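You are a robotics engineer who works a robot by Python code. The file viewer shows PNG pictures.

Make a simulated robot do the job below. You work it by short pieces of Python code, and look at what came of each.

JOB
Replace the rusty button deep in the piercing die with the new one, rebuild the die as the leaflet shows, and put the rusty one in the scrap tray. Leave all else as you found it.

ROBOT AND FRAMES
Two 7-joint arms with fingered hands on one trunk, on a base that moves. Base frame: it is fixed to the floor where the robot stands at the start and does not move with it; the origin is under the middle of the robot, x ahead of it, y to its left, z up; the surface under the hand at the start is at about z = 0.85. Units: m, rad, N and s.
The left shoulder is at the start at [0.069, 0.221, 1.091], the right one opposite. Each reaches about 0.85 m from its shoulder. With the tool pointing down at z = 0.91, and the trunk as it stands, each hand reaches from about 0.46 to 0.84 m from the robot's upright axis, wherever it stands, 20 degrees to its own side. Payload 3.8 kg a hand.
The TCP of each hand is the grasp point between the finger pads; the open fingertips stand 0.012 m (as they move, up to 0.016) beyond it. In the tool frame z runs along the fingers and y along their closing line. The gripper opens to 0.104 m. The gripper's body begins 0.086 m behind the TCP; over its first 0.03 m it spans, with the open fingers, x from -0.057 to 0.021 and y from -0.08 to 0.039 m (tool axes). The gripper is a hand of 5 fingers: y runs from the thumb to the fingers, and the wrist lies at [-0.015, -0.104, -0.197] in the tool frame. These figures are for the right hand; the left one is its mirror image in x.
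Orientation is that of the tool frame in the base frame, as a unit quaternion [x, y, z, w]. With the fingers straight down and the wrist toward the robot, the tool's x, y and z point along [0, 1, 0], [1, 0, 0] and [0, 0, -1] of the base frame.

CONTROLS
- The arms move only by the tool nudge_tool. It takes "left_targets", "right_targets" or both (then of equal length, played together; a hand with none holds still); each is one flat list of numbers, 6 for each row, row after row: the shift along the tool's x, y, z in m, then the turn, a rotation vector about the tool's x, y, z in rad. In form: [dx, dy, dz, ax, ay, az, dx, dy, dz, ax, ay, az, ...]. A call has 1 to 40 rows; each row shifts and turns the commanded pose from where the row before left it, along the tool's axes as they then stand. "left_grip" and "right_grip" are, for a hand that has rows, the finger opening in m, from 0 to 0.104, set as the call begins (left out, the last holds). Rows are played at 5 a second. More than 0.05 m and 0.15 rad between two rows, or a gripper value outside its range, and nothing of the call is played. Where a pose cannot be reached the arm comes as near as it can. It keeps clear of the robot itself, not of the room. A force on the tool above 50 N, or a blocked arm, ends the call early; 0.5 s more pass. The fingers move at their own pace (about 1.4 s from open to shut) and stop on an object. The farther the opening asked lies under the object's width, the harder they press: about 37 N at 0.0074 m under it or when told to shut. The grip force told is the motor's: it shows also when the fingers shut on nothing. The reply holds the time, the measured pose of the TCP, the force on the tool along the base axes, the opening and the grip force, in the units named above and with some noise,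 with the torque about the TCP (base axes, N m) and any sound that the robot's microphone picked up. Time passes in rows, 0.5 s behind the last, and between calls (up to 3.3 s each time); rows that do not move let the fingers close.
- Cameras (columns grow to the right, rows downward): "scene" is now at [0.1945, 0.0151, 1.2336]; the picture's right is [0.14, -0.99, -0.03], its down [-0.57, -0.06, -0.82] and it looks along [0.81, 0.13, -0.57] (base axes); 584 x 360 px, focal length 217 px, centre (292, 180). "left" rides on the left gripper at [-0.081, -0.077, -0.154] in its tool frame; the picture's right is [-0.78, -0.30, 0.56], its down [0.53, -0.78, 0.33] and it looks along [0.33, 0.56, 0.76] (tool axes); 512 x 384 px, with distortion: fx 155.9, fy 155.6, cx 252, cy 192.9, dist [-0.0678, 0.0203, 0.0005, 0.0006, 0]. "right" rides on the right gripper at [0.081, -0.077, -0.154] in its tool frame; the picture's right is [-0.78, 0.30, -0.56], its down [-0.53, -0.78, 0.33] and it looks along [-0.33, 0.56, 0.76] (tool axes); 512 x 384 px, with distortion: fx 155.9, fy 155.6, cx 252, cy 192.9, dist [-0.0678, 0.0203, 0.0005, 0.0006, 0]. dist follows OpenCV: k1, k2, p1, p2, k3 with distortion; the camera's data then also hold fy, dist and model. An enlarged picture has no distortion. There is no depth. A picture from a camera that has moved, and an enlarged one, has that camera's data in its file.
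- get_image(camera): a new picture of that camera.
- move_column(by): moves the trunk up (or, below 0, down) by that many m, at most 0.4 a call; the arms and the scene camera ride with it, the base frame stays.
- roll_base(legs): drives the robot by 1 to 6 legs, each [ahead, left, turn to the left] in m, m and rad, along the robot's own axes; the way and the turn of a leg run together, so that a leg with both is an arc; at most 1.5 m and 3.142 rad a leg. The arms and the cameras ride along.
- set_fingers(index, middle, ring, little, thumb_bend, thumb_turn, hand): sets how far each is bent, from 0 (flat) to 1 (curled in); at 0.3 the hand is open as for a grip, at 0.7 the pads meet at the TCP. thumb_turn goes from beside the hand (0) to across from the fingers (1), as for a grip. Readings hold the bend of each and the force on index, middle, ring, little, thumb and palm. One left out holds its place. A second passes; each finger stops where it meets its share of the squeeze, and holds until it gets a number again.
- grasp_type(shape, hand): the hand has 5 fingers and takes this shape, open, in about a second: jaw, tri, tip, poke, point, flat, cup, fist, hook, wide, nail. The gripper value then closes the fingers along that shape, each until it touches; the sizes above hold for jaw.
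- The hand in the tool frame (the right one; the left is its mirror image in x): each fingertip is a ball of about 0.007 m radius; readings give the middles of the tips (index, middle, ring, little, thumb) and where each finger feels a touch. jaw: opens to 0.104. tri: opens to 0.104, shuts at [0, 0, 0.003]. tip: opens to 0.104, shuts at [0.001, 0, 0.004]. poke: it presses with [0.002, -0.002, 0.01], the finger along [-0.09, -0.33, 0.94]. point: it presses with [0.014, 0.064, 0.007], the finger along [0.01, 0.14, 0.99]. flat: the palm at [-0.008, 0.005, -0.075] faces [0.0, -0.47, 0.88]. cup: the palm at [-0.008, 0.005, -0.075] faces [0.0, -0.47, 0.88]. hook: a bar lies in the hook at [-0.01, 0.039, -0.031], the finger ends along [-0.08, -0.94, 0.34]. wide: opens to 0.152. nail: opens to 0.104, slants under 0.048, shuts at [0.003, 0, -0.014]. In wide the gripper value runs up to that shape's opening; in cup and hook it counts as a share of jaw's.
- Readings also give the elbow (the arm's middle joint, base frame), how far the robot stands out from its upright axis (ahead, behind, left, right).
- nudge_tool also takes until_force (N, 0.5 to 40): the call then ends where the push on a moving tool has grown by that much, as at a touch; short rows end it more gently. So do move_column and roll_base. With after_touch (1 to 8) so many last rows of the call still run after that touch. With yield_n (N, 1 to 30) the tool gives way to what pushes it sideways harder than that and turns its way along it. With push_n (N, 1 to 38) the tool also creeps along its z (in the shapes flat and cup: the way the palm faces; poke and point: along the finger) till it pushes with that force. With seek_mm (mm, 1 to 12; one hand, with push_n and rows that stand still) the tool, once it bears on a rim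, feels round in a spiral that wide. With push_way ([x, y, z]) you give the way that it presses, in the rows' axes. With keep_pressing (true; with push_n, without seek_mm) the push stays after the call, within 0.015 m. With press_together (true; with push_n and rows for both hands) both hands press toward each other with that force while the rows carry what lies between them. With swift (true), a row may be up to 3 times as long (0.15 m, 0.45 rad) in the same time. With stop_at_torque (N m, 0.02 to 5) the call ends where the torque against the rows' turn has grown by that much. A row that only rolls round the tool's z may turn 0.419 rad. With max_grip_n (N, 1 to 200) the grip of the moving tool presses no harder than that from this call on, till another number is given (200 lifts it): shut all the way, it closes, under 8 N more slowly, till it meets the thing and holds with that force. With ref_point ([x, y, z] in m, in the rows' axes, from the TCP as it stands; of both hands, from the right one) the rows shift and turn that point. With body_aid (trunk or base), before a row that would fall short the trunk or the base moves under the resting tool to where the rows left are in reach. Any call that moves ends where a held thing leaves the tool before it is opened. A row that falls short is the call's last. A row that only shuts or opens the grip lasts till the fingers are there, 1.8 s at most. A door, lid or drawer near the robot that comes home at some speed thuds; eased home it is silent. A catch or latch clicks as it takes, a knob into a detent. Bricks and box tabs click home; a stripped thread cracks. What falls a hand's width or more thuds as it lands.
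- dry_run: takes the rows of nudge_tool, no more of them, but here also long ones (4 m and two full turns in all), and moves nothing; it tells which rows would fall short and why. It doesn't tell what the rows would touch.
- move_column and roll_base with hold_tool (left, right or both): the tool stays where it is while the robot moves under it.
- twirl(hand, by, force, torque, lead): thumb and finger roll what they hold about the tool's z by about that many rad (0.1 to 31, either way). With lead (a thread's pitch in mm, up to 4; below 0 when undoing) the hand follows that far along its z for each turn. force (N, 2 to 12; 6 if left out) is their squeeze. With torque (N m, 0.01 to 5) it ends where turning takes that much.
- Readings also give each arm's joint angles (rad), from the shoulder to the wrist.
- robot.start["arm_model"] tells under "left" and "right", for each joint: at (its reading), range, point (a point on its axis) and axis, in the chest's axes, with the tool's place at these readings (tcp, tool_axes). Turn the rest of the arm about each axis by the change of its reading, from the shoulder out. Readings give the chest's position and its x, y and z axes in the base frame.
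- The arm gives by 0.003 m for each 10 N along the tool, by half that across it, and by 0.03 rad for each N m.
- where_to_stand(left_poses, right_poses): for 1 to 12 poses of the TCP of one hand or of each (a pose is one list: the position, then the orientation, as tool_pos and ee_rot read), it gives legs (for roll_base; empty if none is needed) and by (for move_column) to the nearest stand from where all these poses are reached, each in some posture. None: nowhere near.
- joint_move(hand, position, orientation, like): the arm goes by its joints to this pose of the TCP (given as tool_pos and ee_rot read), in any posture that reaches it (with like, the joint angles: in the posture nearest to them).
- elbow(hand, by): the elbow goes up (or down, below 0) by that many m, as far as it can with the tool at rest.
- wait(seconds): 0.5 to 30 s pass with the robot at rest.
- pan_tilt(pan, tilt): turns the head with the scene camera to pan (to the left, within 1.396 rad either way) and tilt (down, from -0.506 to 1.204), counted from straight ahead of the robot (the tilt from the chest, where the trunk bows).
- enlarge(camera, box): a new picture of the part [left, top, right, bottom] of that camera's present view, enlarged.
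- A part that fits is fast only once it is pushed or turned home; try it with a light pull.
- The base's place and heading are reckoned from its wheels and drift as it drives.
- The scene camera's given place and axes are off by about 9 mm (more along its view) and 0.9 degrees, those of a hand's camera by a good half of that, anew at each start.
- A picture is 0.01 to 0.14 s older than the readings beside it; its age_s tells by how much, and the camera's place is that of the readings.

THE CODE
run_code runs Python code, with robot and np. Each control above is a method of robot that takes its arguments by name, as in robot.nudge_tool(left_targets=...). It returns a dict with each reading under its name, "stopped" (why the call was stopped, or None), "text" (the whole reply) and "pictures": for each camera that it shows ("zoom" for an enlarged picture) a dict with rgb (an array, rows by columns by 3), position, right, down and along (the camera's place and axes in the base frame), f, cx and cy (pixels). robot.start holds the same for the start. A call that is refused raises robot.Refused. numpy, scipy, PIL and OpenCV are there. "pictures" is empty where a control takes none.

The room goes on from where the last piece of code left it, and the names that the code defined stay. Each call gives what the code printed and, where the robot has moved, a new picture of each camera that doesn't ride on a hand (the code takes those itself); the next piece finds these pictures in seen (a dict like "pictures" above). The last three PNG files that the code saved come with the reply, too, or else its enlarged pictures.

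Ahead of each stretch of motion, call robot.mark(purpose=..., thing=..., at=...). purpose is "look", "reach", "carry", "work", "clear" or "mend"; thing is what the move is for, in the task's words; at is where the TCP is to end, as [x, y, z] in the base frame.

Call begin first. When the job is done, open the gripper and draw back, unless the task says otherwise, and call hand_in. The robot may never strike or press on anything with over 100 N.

Request:
begin()

```text
The code runs in /workdir/runs/start0.
time_s: 0.0
left_tool_pos: [0.5022, 0.3281, 1.0291]
left_ee_rot: [0.707, 0.707, 0.0, -0.001]
left_force: [-0.1, -0.6, 0.0]
left_wrist_torque: [-0.01, 0.03, 0.0]
left_width: 0.1037
left_gripper_force: 0.1
left_shape: jaw
left_bend: [0.3, 0.3, 0.3, 0.3, 0.3, 0.97]
left_finger forces: [0.0, 0.0, 0.1, 0.1, 0.0, 0.0]
left_fingertips: [[-0.0053, 0.0584, 0.0033], [0.0115, 0.0588, 0.0035], [0.0286, 0.0595, 0.0004], [0.0428, 0.0573, -0.019], [-0.0003, -0.059, 0.0021]]
left_joint angles: [0.941, 0.756, 0.019, 2.037, 0.846, -2.0, 0.33]
left_elbow: [0.2316, 0.4194, 0.9535]
right_tool_pos: [0.45, -0.1092, 1.0568]
right_ee_rot: [0.707, 0.707, 0.0, 0.0]
right_force: [-0.6, -0.4, 0.4]
right_wrist_torque: [0.0, 0.0, -0.01]
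right_width: 0.1036
right_gripper_force: 0.1
right_shape: jaw
right_bend: [0.3, 0.3, 0.3, 0.3, 0.3, 0.97]
right_finger forces: [0.1, 0.0, 0.0, 0.0, 0.1, 0.1]
right_fingertips: [[0.0059, 0.0588, 0.0029], [-0.0107, 0.0596, 0.0035], [-0.0276, 0.0591, 0.0002], [-0.0431, 0.0575, -0.0189], [-0.0003, -0.0585, 0.0017]]
right_joint angles: [1.587, 0.693, -0.819, 2.201, 1.117, -2.011, 1.162]
right_elbow: [0.3076, -0.3911, 1.0689]
trunk travel left (down, up): [-0.175, 0.281]
robot x, y, heading: [0.0005, 0.0031, 0.001]
stands out: [0.58, 0.317, 0.497, 0.463]
chest position: [0.0307, 0.0012, 1.0998]
chest axes: [[0.9785, 0.0, -0.2062], [0.0, 1.0, 0.0], [0.2062, 0.0, 0.9785]]
head pan, tilt: [0.145, 0.405]
at 0 s; pictures: scene
```

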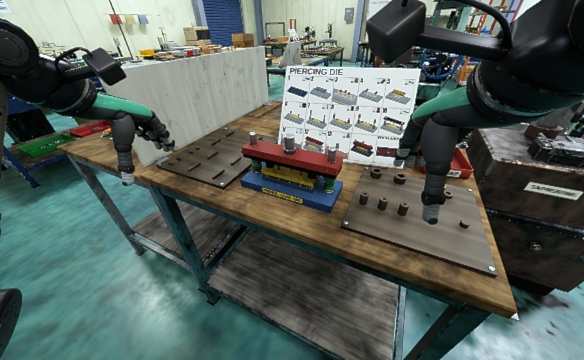

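```python
from PIL import Image
import cv2, json
print(robot.start.keys())
print({k:v for k,v in robot.start['pictures']['scene'].items() if k!='rgb'})
def save(p,name,scale=1):
    im=Image.fromarray(np.asarray(p['rgb']).astype(np.uint8))
    if scale!=1: im=im.resize((int(im.width*scale),int(im.height*scale)),Image.LANCZOS)
    im.save(name)
z=robot.enlarge(camera='scene',box=[275,60,425,170]); print(z['text']); print(z['pictures']['zoom']['rgb'].shape)
save(z['pictures']['zoom'],'a.png')
z=robot.enlarge(camera='scene',box=[230,120,355,220]); save(z['pictures']['zoom'],'b.png')
save(robot.start['pictures']['scene'],'c.png',2)
print(robot.start['arm_model'])
```

```text
dict_keys(['stopped', 'text', 'time_s', 'left_tool_pos', 'left_ee_rot', 'left_force', 'left_wrist_torque', 'left_width', 'left_gripper_force', 'left_shape', 'left_bend', 'left_finger forces', 'left_fingertips', 'left_joint angles', 'left_elbow', 'right_tool_pos', 'right_ee_rot', 'right_force', 'right_wrist_torque', 'right_width', 'right_gripper_force', 'right_shape', 'right_bend', 'right_finger forces', 'right_fingertips', 'right_joint angles', 'right_elbow', 'trunk travel left (down, up)', 'robot x, y, heading', 'stands out', 'chest position', 'chest axes', 'head pan, tilt', 'pictures', 'arm_model'])
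{'position': array([0.1945, 0.0151, 1.2336]), 'right': array([ 0.141 , -0.9896, -0.0297]), 'down': array([-0.5709, -0.0568, -0.819 ]), 'along': array([ 0.8088,  0.1324, -0.573 ]), 'f': 216.9, 'cx': 292.0, 'cy': 180.0, 'age_s': 0.027}
3.27 times; it has an f, cx and cy of its own
(360, 584, 3)
{'left': {'at': [0.94038, 0.7552, 0.0199, 2.03628, 0.84596, -1.99927, 0.32987], 'range': [[-1.15192, 2.96706], [-0.40143, 2.56563], [-2.56563, 2.56563], [0.03491, 2.51327], [-2.86234, 2.86234], [-2.00713, 2.00713], [-3.00197, 3.00197]], 'point': [[0.0396, 0.152, 0.0002], [0.0396, 0.221, 0.0002], [0.0912, 0.2811, -0.0374], [0.2285, 0.4216, -0.1009], [0.2783, 0.409, -0.0047], [0.3346, 0.3433, 0.2008], [0.376, 0.3433, 0.1647]], 'axis': [[0.0, -1.0, 0.0], [0.5893, 0.0, 0.8079], [-0.5883, -0.6854, 0.4291], [0.5654, -0.728, -0.3877], [-0.2525, 0.2947, -0.9216], [-0.2129, -0.9461, -0.2442], [-0.7536, -0.0001, 0.6573]], 'slides': [False, False, False, False, False, False, False], 'tcp': [0.4775, 0.3283, 0.0294], 'tool_axes': [[0.0, 1.0, 0.0001], [0.9785, 0.0, 0.2063], [0.2063, 0.0001, -0.9785]]}, 'right': {'at': [1.58581, 0.69377, -0.81943, 2.20086, 1.11649, -2.0101, 1.16239], 'range': [[-1.15192, 2.96706], [-0.40143, 2.56563], [-2.56563, 2.56563], [0.03491, 2.51327], [-2.86234, 2.86234], [-2.00713, 2.00713], [-3.00197, 3.00197]], 'point': [[0.0396, -0.1521, 0.0002], [0.0396, -0.2212, 0.0002], [0.107, -0.2772, 0.0012], [0.2777, -0.3912, 0.024], [0.2952, -0.3096, 0.0941], [0.2764, -0.1243, 0.2169], [0.3179, -0.1243, 0.1807]], 'axis': [[0.0, -1.0, 0.0], [0.0153, 0.0, -0.9999], [0.7688, -0.6394, 0.0118], [-0.4477, -0.5249, 0.7239], [-0.084, 0.8306, 0.5504], [0.6034, -0.3972, 0.6914], [0.7534, 0.0, -0.6575]], 'slides': [False, False, False, False, False, False, False], 'tcp': [0.4193, -0.1093,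 0.0454], 'tool_axes': [[0.0001, 1.0, 0.0001], [0.9786, -0.0001, 0.206], [0.206, 0.0, -0.9786]]}}
at 0 s; pictures: a.png, b.png, c.png
```

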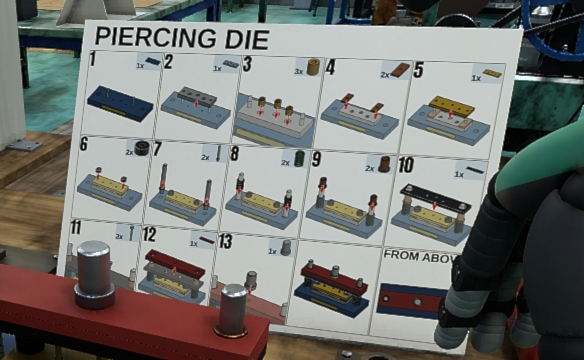

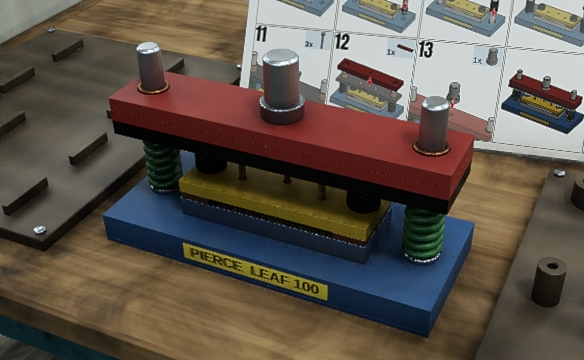

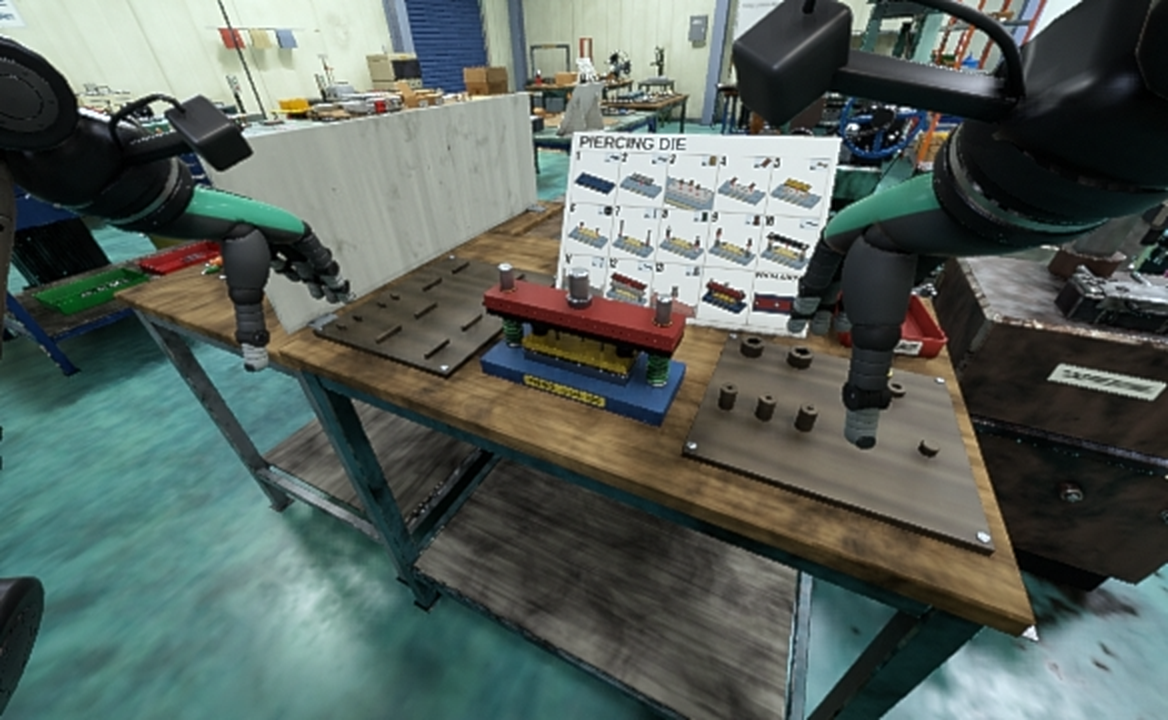

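```python
def zoom(cam,box):
    return robot.enlarge(camera=cam,box=box)['pictures']['zoom']
def mosaic(ps,cols,name,scale=1.0):
    ims=[np.asarray(p['rgb'] if isinstance(p,dict) else p).astype(np.uint8) for p in ps]
    h=max(i.shape[0] for i in ims); w=max(i.shape[1] for i in ims)
    rows=(len(ims)+cols-1)//cols
    M=np.zeros((rows*h,cols*w,3),np.uint8)
    for k,i in enumerate(ims):
        M[(k//cols)*h:(k//cols)*h+i.shape[0],(k%cols)*w:(k%cols)*w+i.shape[1]]=i
    im=Image.fromarray(M)
    if scale!=1: im=im.resize((int(im.width*scale),int(im.height*scale)),Image.LANCZOS)
    im.save(name)
ps=[zoom('scene',b) for b in ([280,72,352,116],[345,72,417,116],[280,98,352,142],[345,100,417,144])]
mosaic(ps,2,'a.png',1.3)
ps=[zoom('scene',b) for b in ([275,122,347,166],[340,126,412,170],[400,130,490,190],[340,160,430,220])]
mosaic(ps,2,'b.png',1.3)
L=robot.get_image(camera='left')['pictures']['left']; Rr=robot.get_image(camera='right')['pictures']['right']
print({k:v for k,v in L.items() if k!='rgb'})
mosaic([L,Rr],2,'c.png',1.5)
```

```text
{'position': array([0.4275, 0.2471, 1.1831]), 'right': array([-0.296 , -0.7767, -0.5561]), 'down': array([-0.7772,  0.5342, -0.3326]), 'along': array([ 0.5553,  0.3337, -0.7617]), 'f': 155.9, 'cx': 252.0, 'cy': 192.9, 'fy': 155.6, 'dist': array([-0.0678,  0.0203,  0.0005,  0.0006,  0.    ]), 'model': 'radial', 'age_s': 0.024}
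at 0 s; pictures: a.png, b.png, c.png
```

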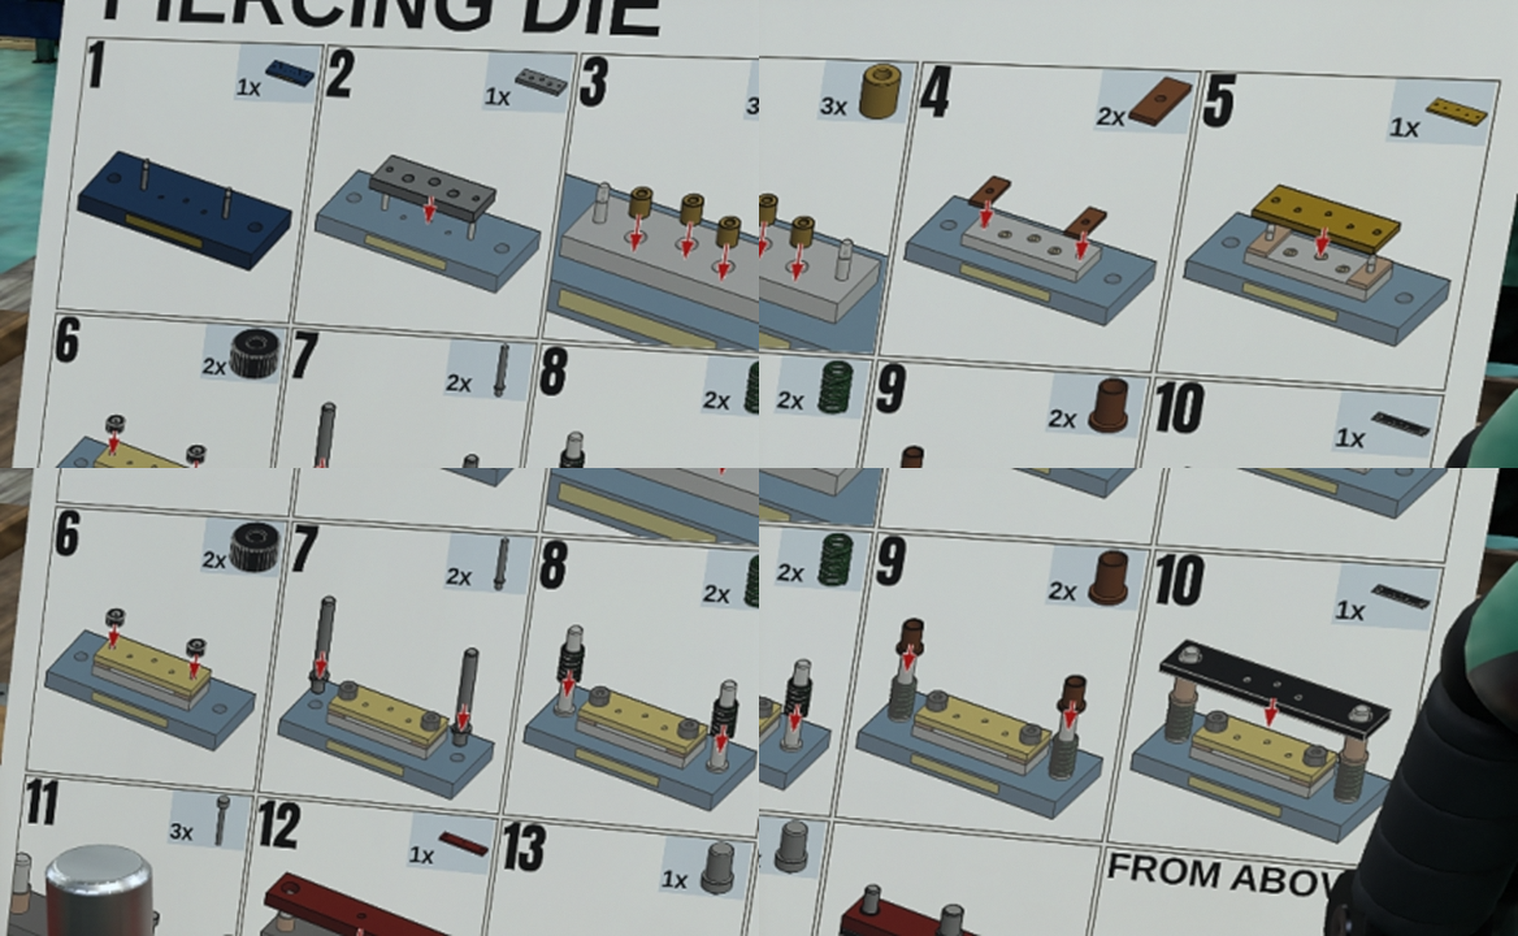

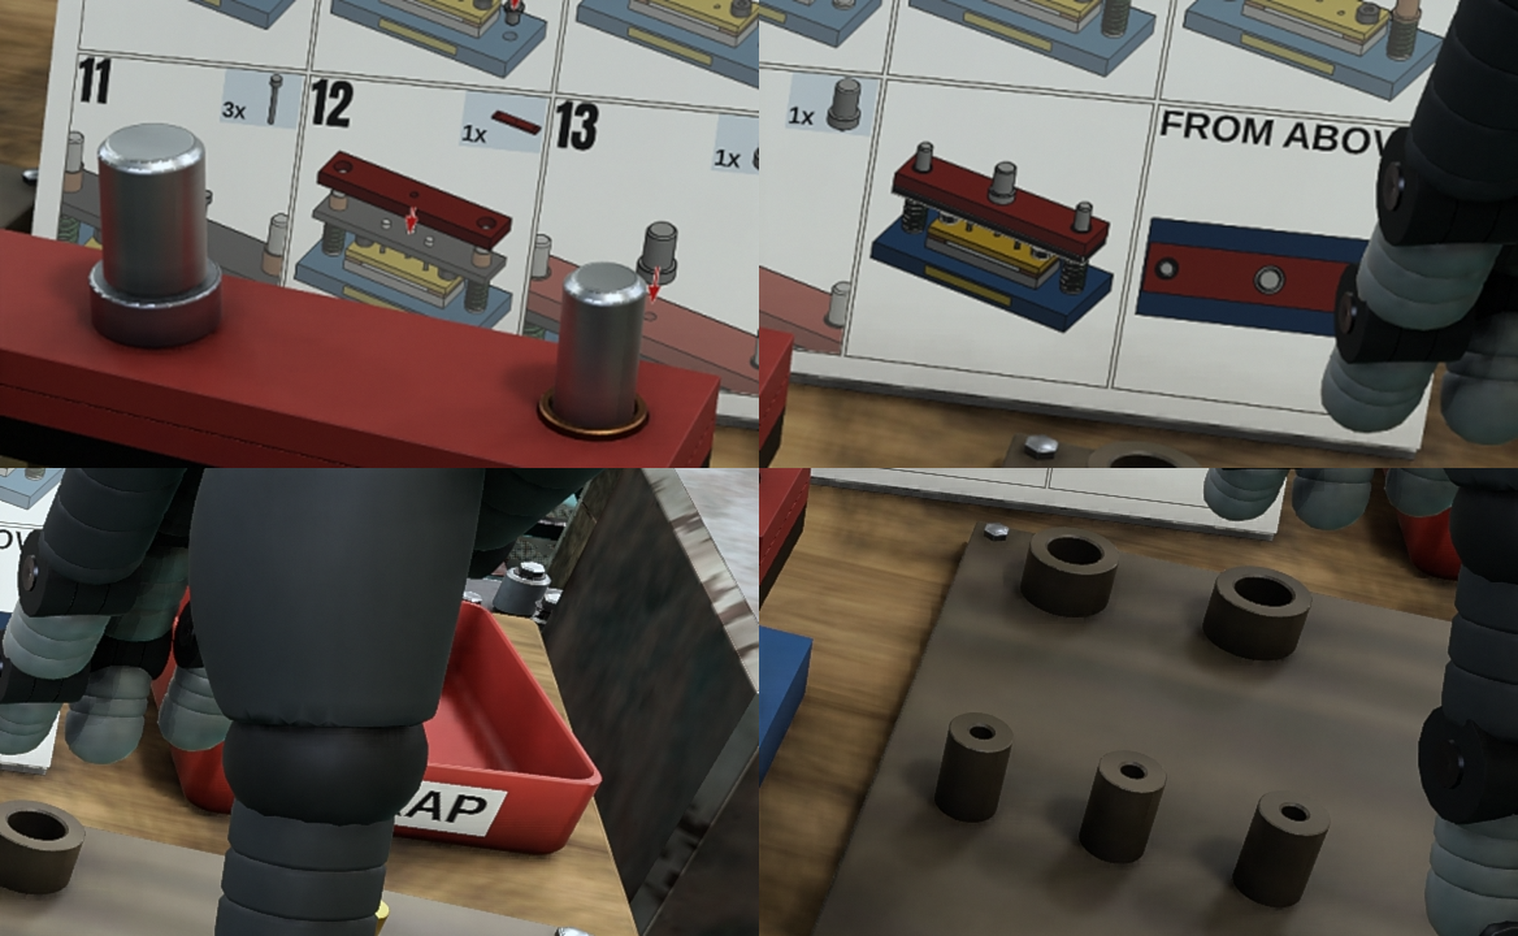

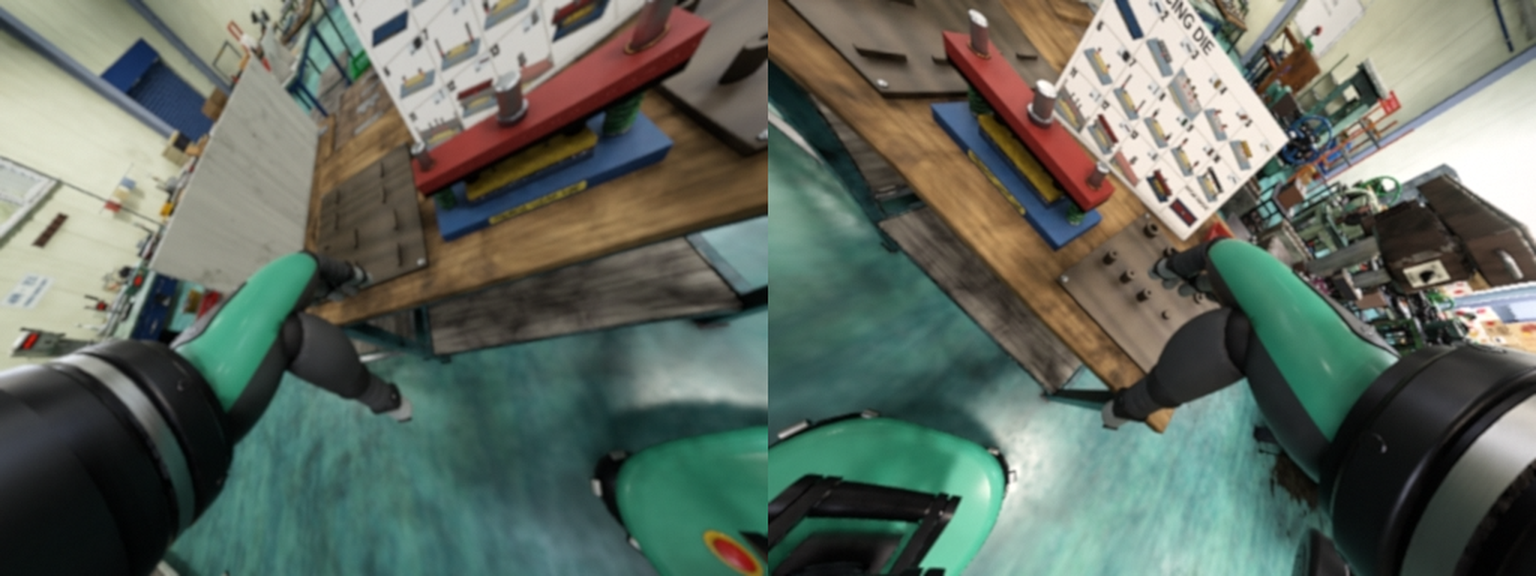

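```python
ps=[zoom('scene',b) for b in ([150,120,260,190],[410,170,510,232],[235,128,300,168],[290,138,355,178])]
mosaic(ps,2,'a.png',1.3)
ps=[zoom('scene',b) for b in ([235,155,300,195],[285,170,350,210],[410,215,510,277],[150,140,215,180])]
mosaic(ps,2,'b.png',1.3)
ps=[zoom('right',[200,130,330,230]),zoom('right',[100,0,260,170]),zoom('left',[200,90,310,200]),zoom('left',[270,0,480,170])]
print([p['rgb'].shape for p in ps])
mosaic(ps,2,'c.png',1.4)
```

```text
[(384, 512, 3), (384, 512, 3), (384, 512, 3), (384, 512, 3)]
at 0 s; pictures: a.png, b.png, c.png
```

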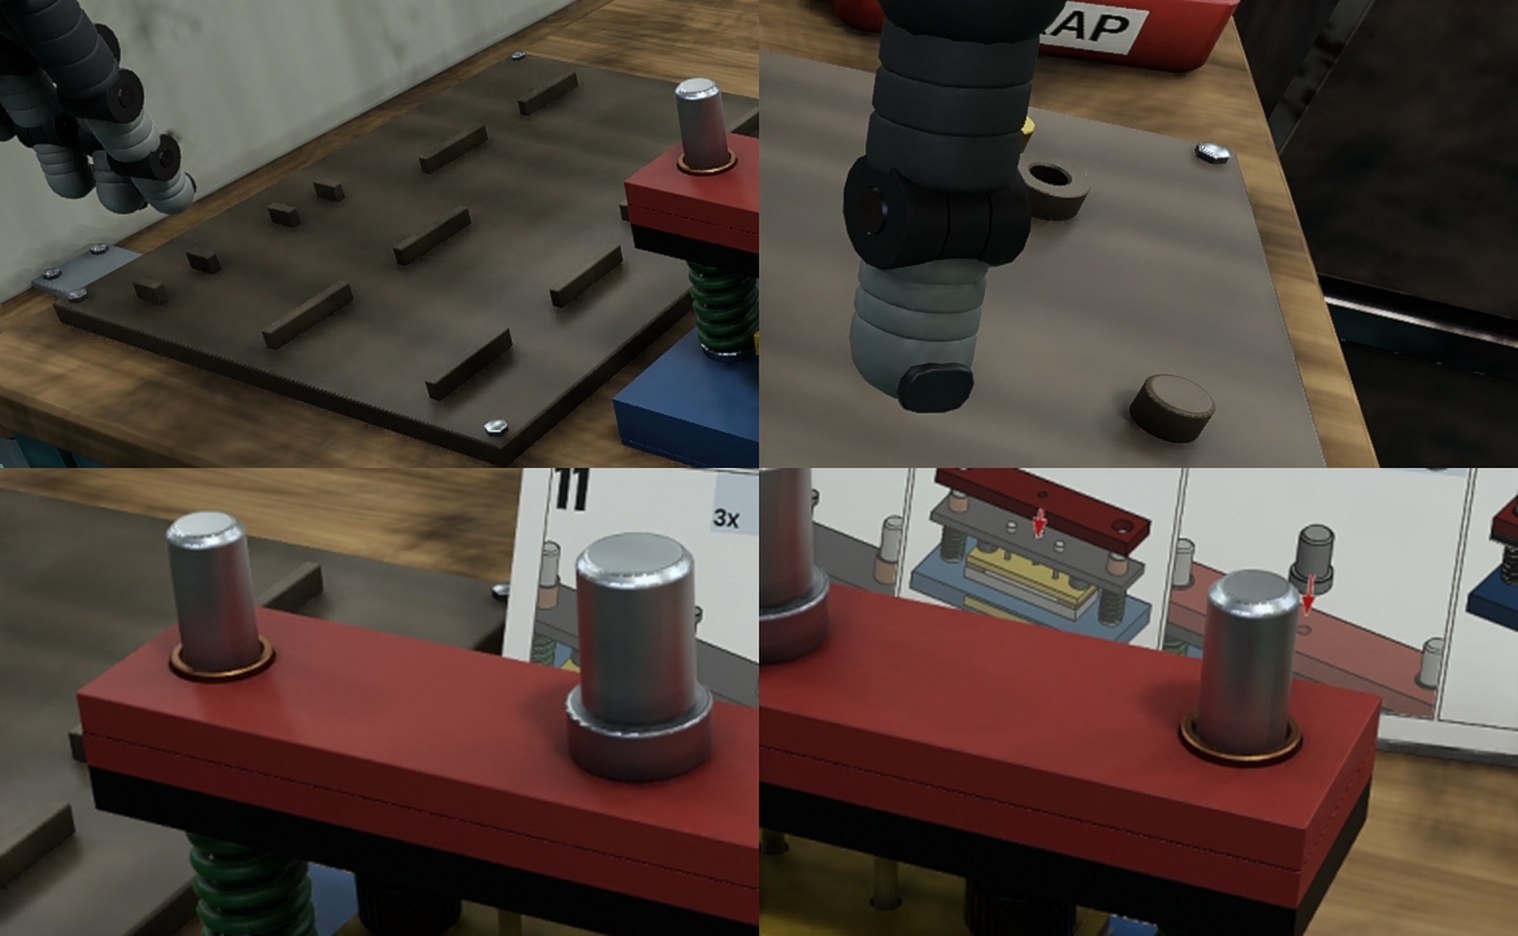

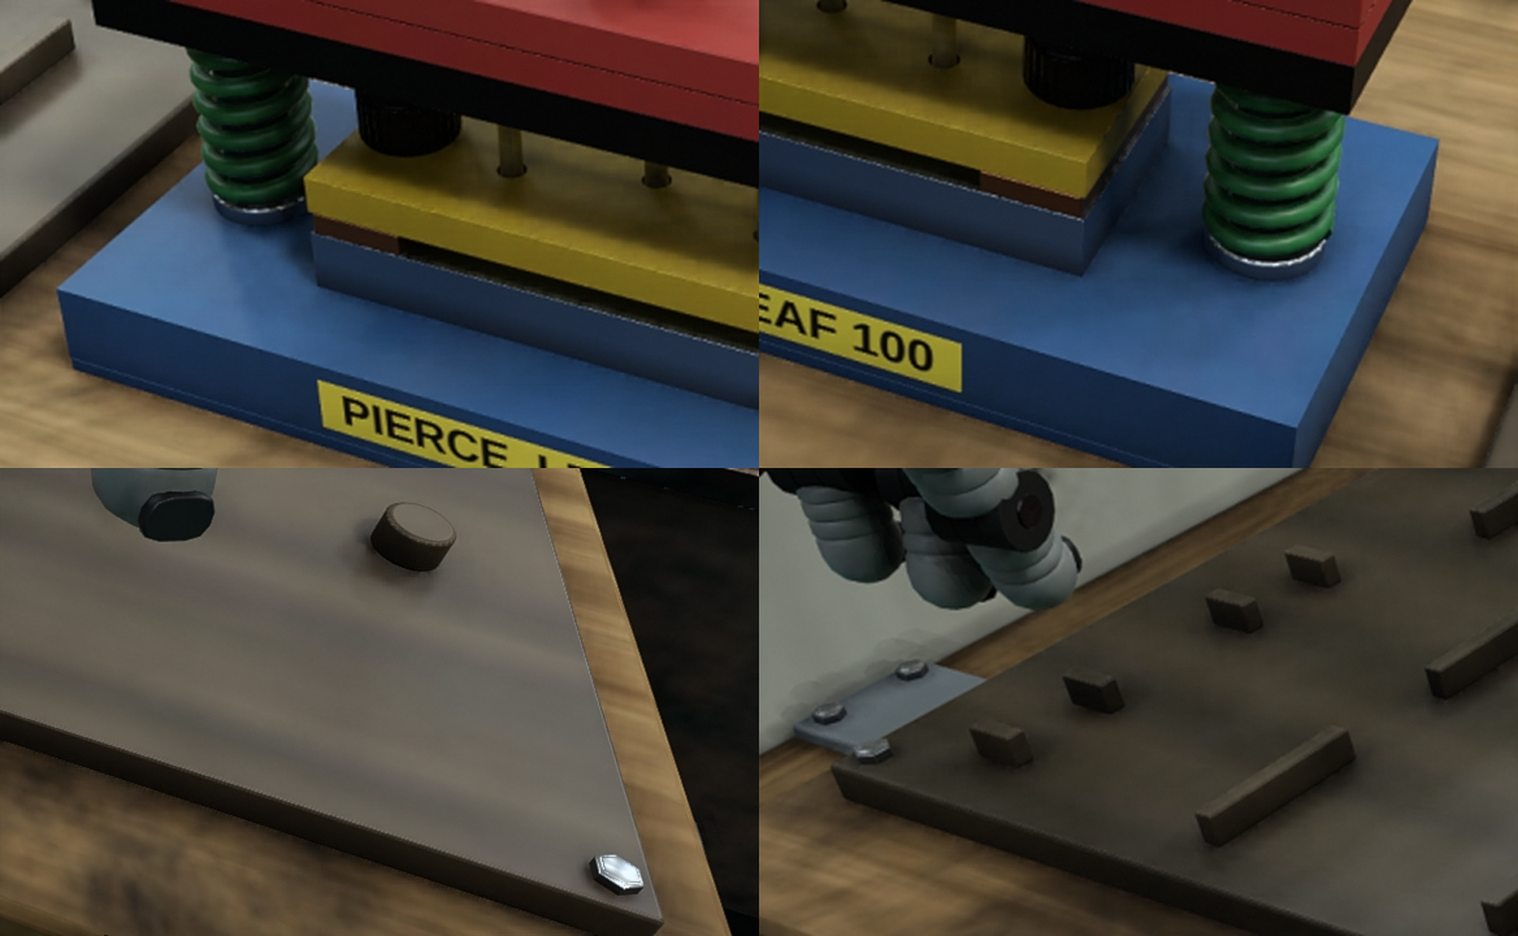

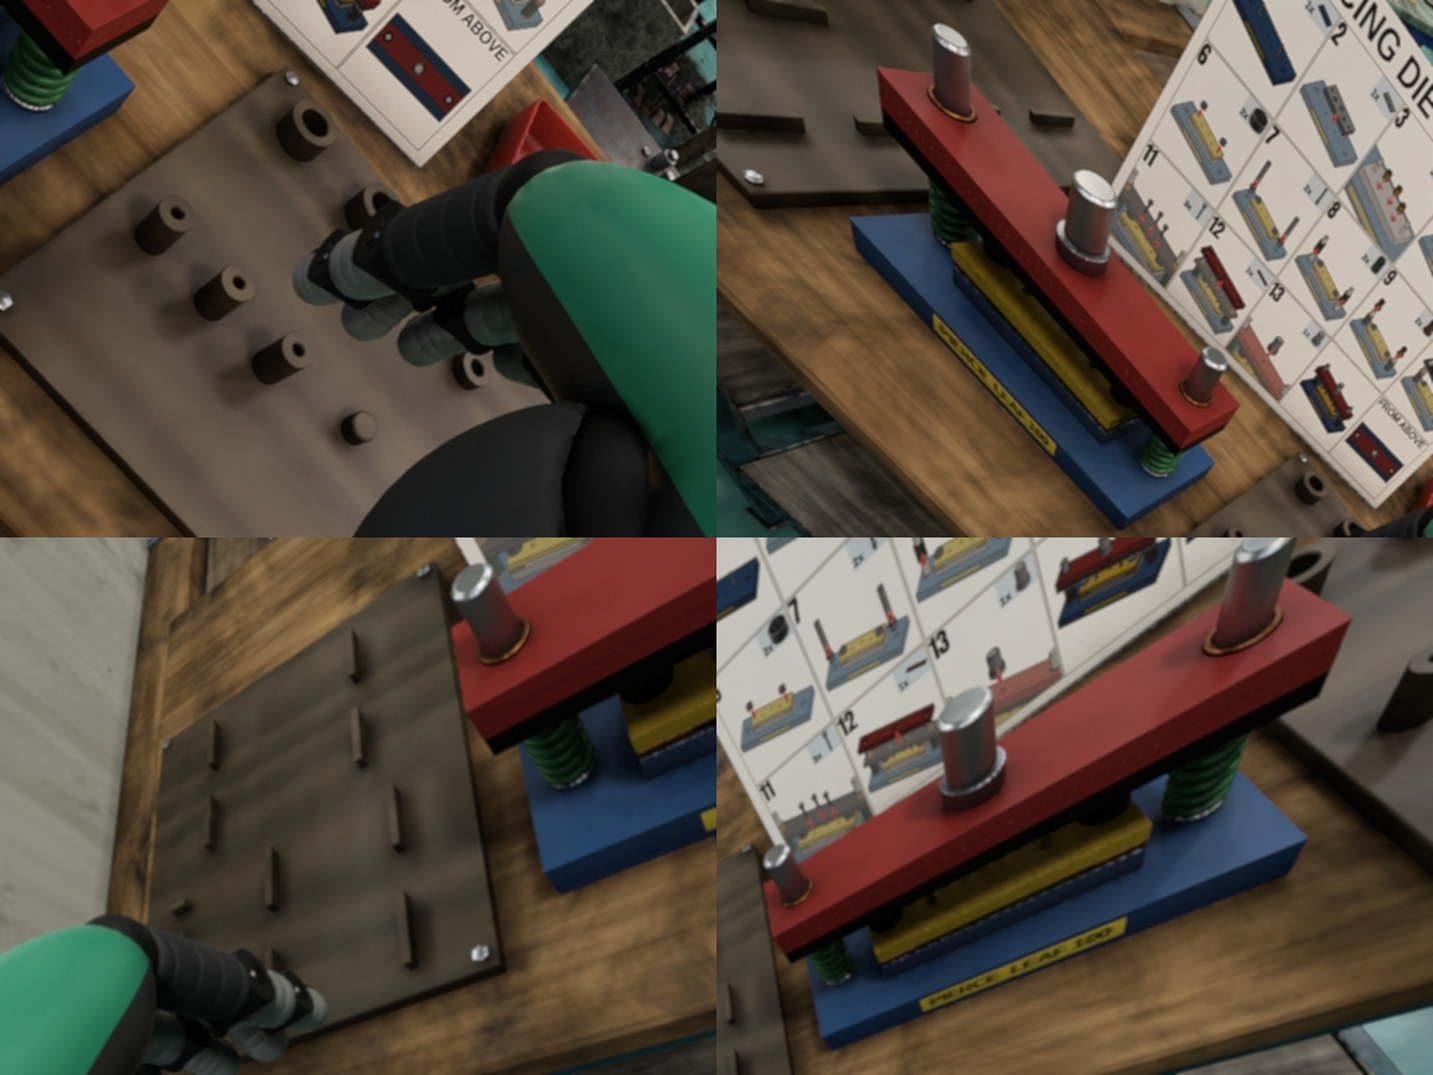

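```python
from scipy.spatial.transform import Rotation as Ro
from scipy.optimize import least_squares
from PIL import ImageDraw
np.set_printoptions(precision=4,suppress=True,linewidth=160)
P={}
def Z(name,cam,box):
    p=dict(robot.enlarge(camera=cam,box=[float(b) for b in box])['pictures']['zoom']); p['cam']=cam; P[name]=p; return p
CAL={'scene':np.zeros(6),'left':np.zeros(6),'right':np.zeros(6)}
p=Z('t','right',[100,0,260,170]); print({k:v for k,v in p.items() if k!='rgb'}); print({k:v for k,v in Rr.items() if k!='rgb'})
p=Z('t','scene',[235,128,300,168]); print({k:v for k,v in p.items() if k!='rgb'})
p=Z('t','scene',[235,128,332.33,188]); print({k:v for k,v in p.items() if k!='rgb'})
p=Z('t','right',[100,20,185.3,84]); print({k:v for k,v in p.items() if k!='rgb'})
```

```text
{'position': array([ 0.3737, -0.0276,  1.2118]), 'right': array([ 0.2955, -0.7763,  0.5568]), 'down': array([-0.7777, -0.5339, -0.3318]), 'along': array([ 0.5549, -0.3349, -0.7615]), 'f': 328.5, 'cx': 417.3, 'cy': 432.4, 'age_s': 0.029, 'cam': 'right'}
{'position': array([ 0.3737, -0.0276,  1.2118]), 'right': array([ 0.2955, -0.7763,  0.5568]), 'down': array([-0.7777, -0.5339, -0.3318]), 'along': array([ 0.5549, -0.3349, -0.7615]), 'f': 155.9, 'cx': 252.0, 'cy': 192.9, 'fy': 155.6, 'dist': array([-0.0678,  0.0203,  0.0005,  0.0006,  0.    ]), 'model': 'radial', 'age_s': 0.029}
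{'position': array([0.1945, 0.0151, 1.2336]), 'right': array([ 0.141 , -0.9896, -0.0297]), 'down': array([-0.5709, -0.0568, -0.819 ]), 'along': array([ 0.8088,  0.1324, -0.573 ]), 'f': 1948.6, 'cx': 512.1, 'cy': 467.5, 'age_s': 0.027, 'cam': 'scene'}
{'position': array([0.1945, 0.0151, 1.2336]), 'right': array([ 0.141 , -0.9896, -0.0297]), 'down': array([-0.5709, -0.0568, -0.819 ]), 'along': array([ 0.8088,  0.1324, -0.573 ]), 'f': 1301.3, 'cx': 342.1, 'cy': 312.0, 'age_s': 0.027, 'cam': 'scene'}
{'position': array([ 0.3737, -0.0276,  1.2118]), 'right': array([ 0.2955, -0.7763,  0.5568]), 'down': array([-0.7777, -0.5339, -0.3318]), 'along': array([ 0.5549, -0.3349, -0.7615]), 'f': 851.4, 'cx': 886.9, 'cy': 1005.0, 'age_s': 0.029, 'cam': 'right'}
at 0 s; pictures: 027_zoom.png, 028_zoom.png, 029_zoom.png
```

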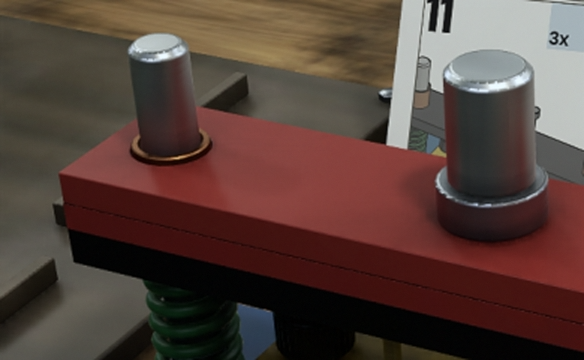

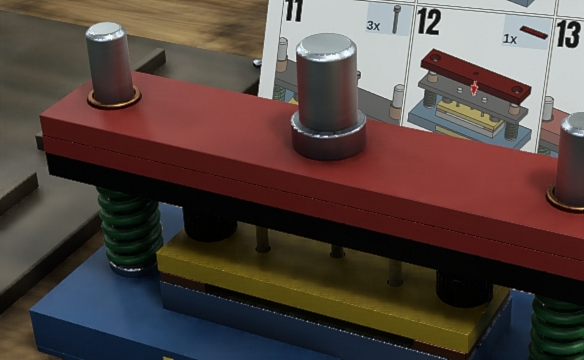

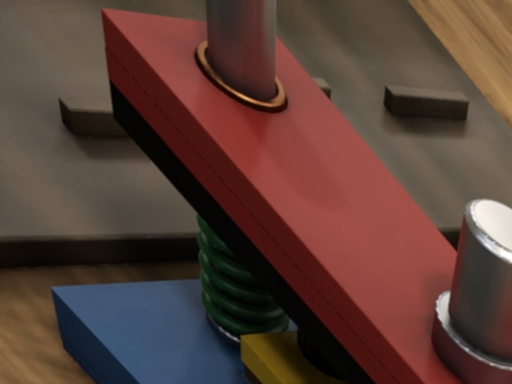

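```python
import time
SZ={'scene':(584,360),'left':(512,384),'right':(512,384)}
def Rof(p): 
    M=np.stack([p['right'],p['down'],p['along']],1); U,_,Vt=np.linalg.svd(M); return U@Vt
def calpose(cam,R0,p0,cal=None):
    c=(CAL if cal is None else cal)[cam]
    return R0@Ro.from_rotvec(c[3:]).as_matrix(), p0+R0@c[:3]
def dist_px(cam,n):
    x,y=n[...,0],n[...,1]
    if cam=='scene': return np.stack([292+216.9*x,180+216.9*y],-1)
    r2=x*x+y*y; k=1-0.0678*r2+0.0203*r2*r2
    xd=x*k+2*0.0005*x*y+0.0006*(r2+2*x*x); yd=y*k+0.0005*(r2+2*y*y)+2*0.0006*x*y
    return np.stack([252+155.9*xd,192.9+155.6*yd],-1)
def V(name,cam,target,fov,size=(750,560),up=(0,0,1),maxtiles=14,zf=None):
    b=robot.get_image(camera=cam)['pictures'][cam]
    R0=Rof(b); p0=np.array(b['position'],float); Rc,pc=calpose(cam,R0,p0)
    a=np.array(target,float)-pc; d=np.linalg.norm(a); a/=d
    r=np.cross(a,up); r/=np.linalg.norm(r); dn=np.cross(a,r)
    Rv=np.stack([r,dn,a],1); W,H=size; f=W*d/fov
    Q=Rc.T@Rv
    uu,vv=np.meshgrid(np.arange(W)+.5,np.arange(H)+.5)
    D=np.stack([(uu-W/2)/f,(vv-H/2)/f,np.ones_like(uu)],-1)@Q.T
    n=D[...,:2]/np.maximum(D[...,2:],1e-3); px=dist_px(cam,n); w,h=SZ[cam]
    ok=(D[...,2]>0.2)&(px[...,0]>1)&(px[...,0]<w-1)&(px[...,1]>1)&(px[...,1]<h-1)
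    out=cv2.remap(np.asarray(b['rgb']).astype(np.uint8),(px[...,0]-.5).astype(np.float32),(px[...,1]-.5).astype(np.float32),cv2.INTER_CUBIC); out[~ok]=0
    f0=216.9 if cam=='scene' else 155.9
    k=float(np.clip(f/f0,1.5,6)) if zf is None else zf
    todo=ok.copy(); bw,bh=w/k,h/k
    for it in range(maxtiles):
        if todo.sum()<300: break
        q=px[todo]
        if it==0 and (np.ptp(q[:,0])>bw*1.8 or np.ptp(q[:,1])>bh*1.8 or True) and ok[H//2,W//2]: c=px[H//2,W//2]
        else:
            qs=q[::max(1,len(q)//400)]
            cnt=((np.abs(qs[:,None,0]-qs[None,:,0])<bw*.45)&(np.abs(qs[:,None,1]-qs[None,:,1])<bh*.45)).sum(1); c=qs[cnt.argmax()]
        l=np.clip(c[0]-bw/2,0,w-bw); t=np.clip(c[1]-bh/2,0,h-bh)
        z=robot.enlarge(camera=cam,box=[float(l),float(t),float(l+bw),float(t+bh)])['pictures']['zoom']
        mx=z['cx']+z['f']*n[...,0]-.5; my=z['cy']+z['f']*n[...,1]-.5
        im=np.asarray(z['rgb']).astype(np.uint8)
        m=todo&(mx>1)&(my>1)&(mx<im.shape[1]-2)&(my<im.shape[0]-2)
        if m.sum()==0: break
        out[m]=cv2.remap(im,mx.astype(np.float32),my.astype(np.float32),cv2.INTER_CUBIC)[m]; todo&=~m
    P[name]=dict(rgb=out,cam=cam,R0=R0,p0=p0,Q=Q,f=f,cx=W/2,cy=H/2); return P[name]
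def ray(name,u,v,cal=None):
    p=P[name]; Rc,pc=calpose(p['cam'],p['R0'],p['p0'],cal)
    d=Rc@p['Q']@np.array([(u-p['cx'])/p['f'],(v-p['cy'])/p['f'],1]); return pc,d/np.linalg.norm(d)
def proj(name,X,cal=None):
    p=P[name]; Rc,pc=calpose(p['cam'],p['R0'],p['p0'],cal)
    D=(np.asarray(X,float)-pc)@Rc@p['Q']
    return np.stack([p['cx']+p['f']*D[...,0]/D[...,2],p['cy']+p['f']*D[...,1]/D[...,2]],-1)
def onz(name,u,v,z):
    o,d=ray(name,u,v); return o+d*(z-o[2])/d[2]
def tri(obs):
    A=np.zeros((3,3));b=np.zeros(3);rs=[ray(*o) for o in obs]
    for o,d in rs: M=np.eye(3)-np.outer(d,d);A+=M;b+=M@o
    X=np.linalg.solve(A,b); return X,np.array([np.linalg.norm(np.cross(X-o,d)) for o,d in rs])
def ann(name,lines=(),pts=(),gamma=0.8,ticks=True):
    im=(255*(P[name]['rgb']/255.)**gamma).astype(np.uint8).copy()
    if ticks:
        for x in range(0,im.shape[1],50):
            cv2.line(im,(x,0),(x,6),(255,255,0),1)
            if x%100==0: cv2.putText(im,str(x),(x+2,18),0,.4,(255,255,0),1)
        for y in range(0,im.shape[0],50):
            cv2.line(im,(0,y),(6,y),(255,255,0),1)
            if y%100==0: cv2.putText(im,str(y),(8,y+4),0,.4,(255,255,0),1)
    for l in lines:
        q=proj(name,l)-.5
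        if np.abs(q).max()<1e4: cv2.polylines(im,[np.round(q*16).astype(np.int32)],False,(0,255,255),1,cv2.LINE_AA,4)
    for X in pts:
        q=proj(name,X)-.5
        if np.abs(q).max()<1e4: cv2.circle(im,tuple(int(round(c*16)) for c in q),40,(255,0,255),1,cv2.LINE_AA,4)
    return im
def show(names,file,cols=2,**k): mosaic([ann(n,**k) for n in names],cols,file)
t=time.time()
C0=[0.56,0.07,0.92]
V('s0','scene',C0,0.36,(1400,900),maxtiles=16); V('l0','left',C0,0.38,(1400,900),maxtiles=20); V('r0','right',C0,0.38,(1400,900),maxtiles=20)
show(['s0'],'a.png',1); show(['l0'],'b.png',1); show(['r0'],'c.png',1); print(time.time()-t)
```

```text
28.88111114501953
at 0 s; pictures: a.png, b.png, c.png
```

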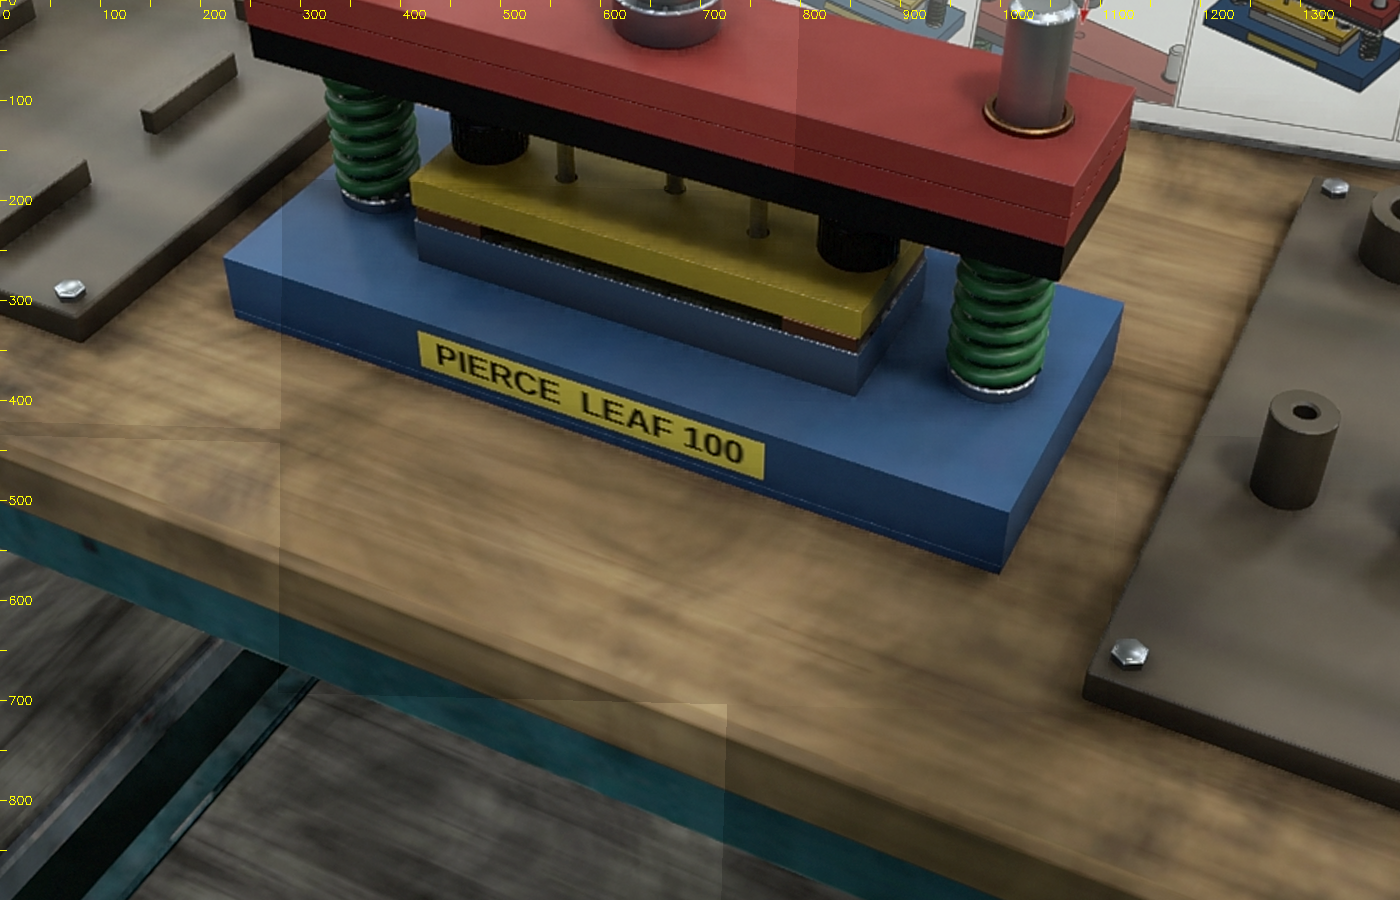

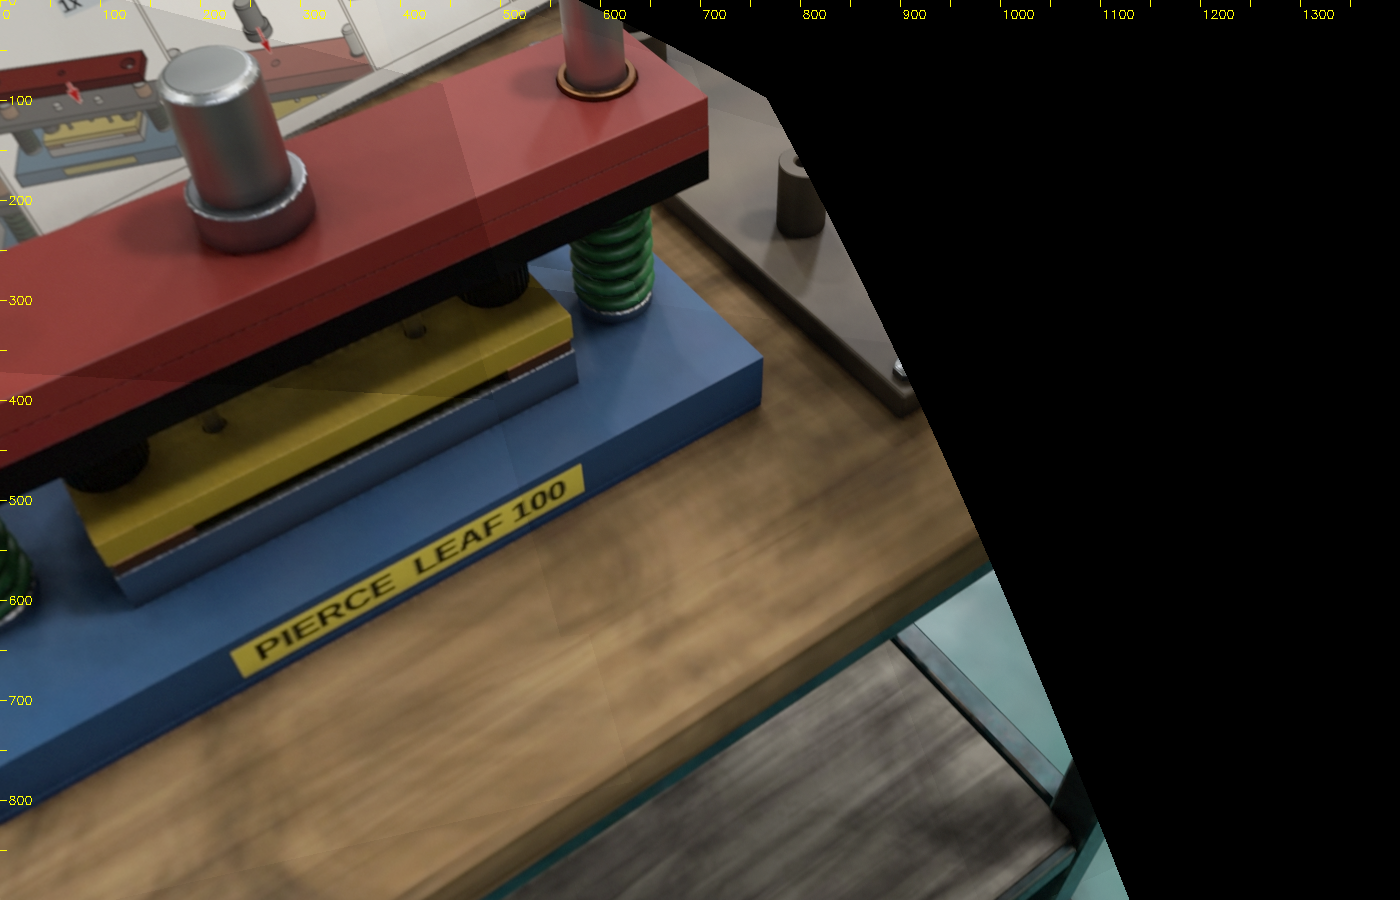

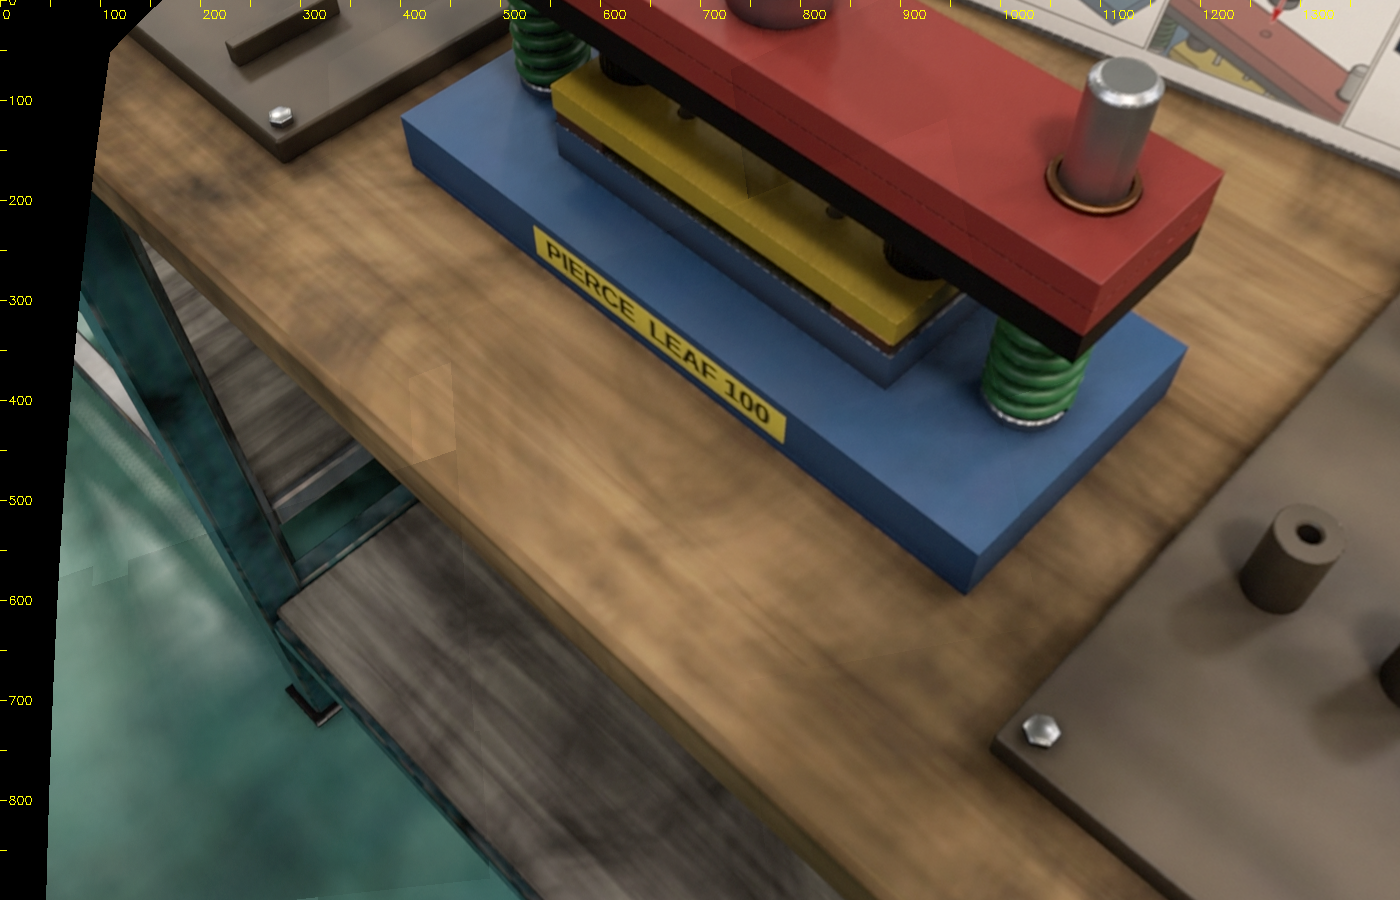

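```python
print('base FR',tri([('s0',1008,513),('l0',763,357),('r0',979,555)]))
print('base FR bot',tri([('s0',1000,573),('l0',761,404),('r0',967,594)]))
print('base FL',tri([('s0',224,258),('r0',401,118)]))
print('base BR',tri([('s0',1124,303),('r0',1187,348)]))
print('red FR',tri([('s0',1073,186),('l0',707,98),('r0',1101,287)]))
print('red BR',tri([('s0',1134,88),('r0',1224,173)]))
C0=[0.63,0.115,0.925]
V('s1','scene',C0,0.33,(1400,900),maxtiles=16); V('l1','left',C0,0.36,(1400,1000),maxtiles=20); V('r1','right',C0,0.34,(1400,1000),maxtiles=20)
show(['s1'],'a.png',1); show(['l1'],'b.png',1); show(['r1'],'c.png',1)
```

```text
base FR (array([ 0.5921, -0.0082,  0.8767]), array([0.0047, 0.0032, 0.0021]))
base FR bot (array([ 0.5921, -0.0083,  0.8532]), array([0.0048, 0.0036, 0.002 ]))
base FL (array([0.6449, 0.2305, 0.9067]), array([0.0012, 0.0012]))
base BR (array([ 0.6806, -0.0409,  0.8939]), array([0.0031, 0.0031]))
red FR (array([ 0.621 , -0.0141,  0.9658]), array([0.0057, 0.0045, 0.0031]))
red BR (array([ 0.6552, -0.0305,  0.9822]), array([0.0032, 0.0032]))
at 0 s; pictures: a.png, b.png, c.png
```

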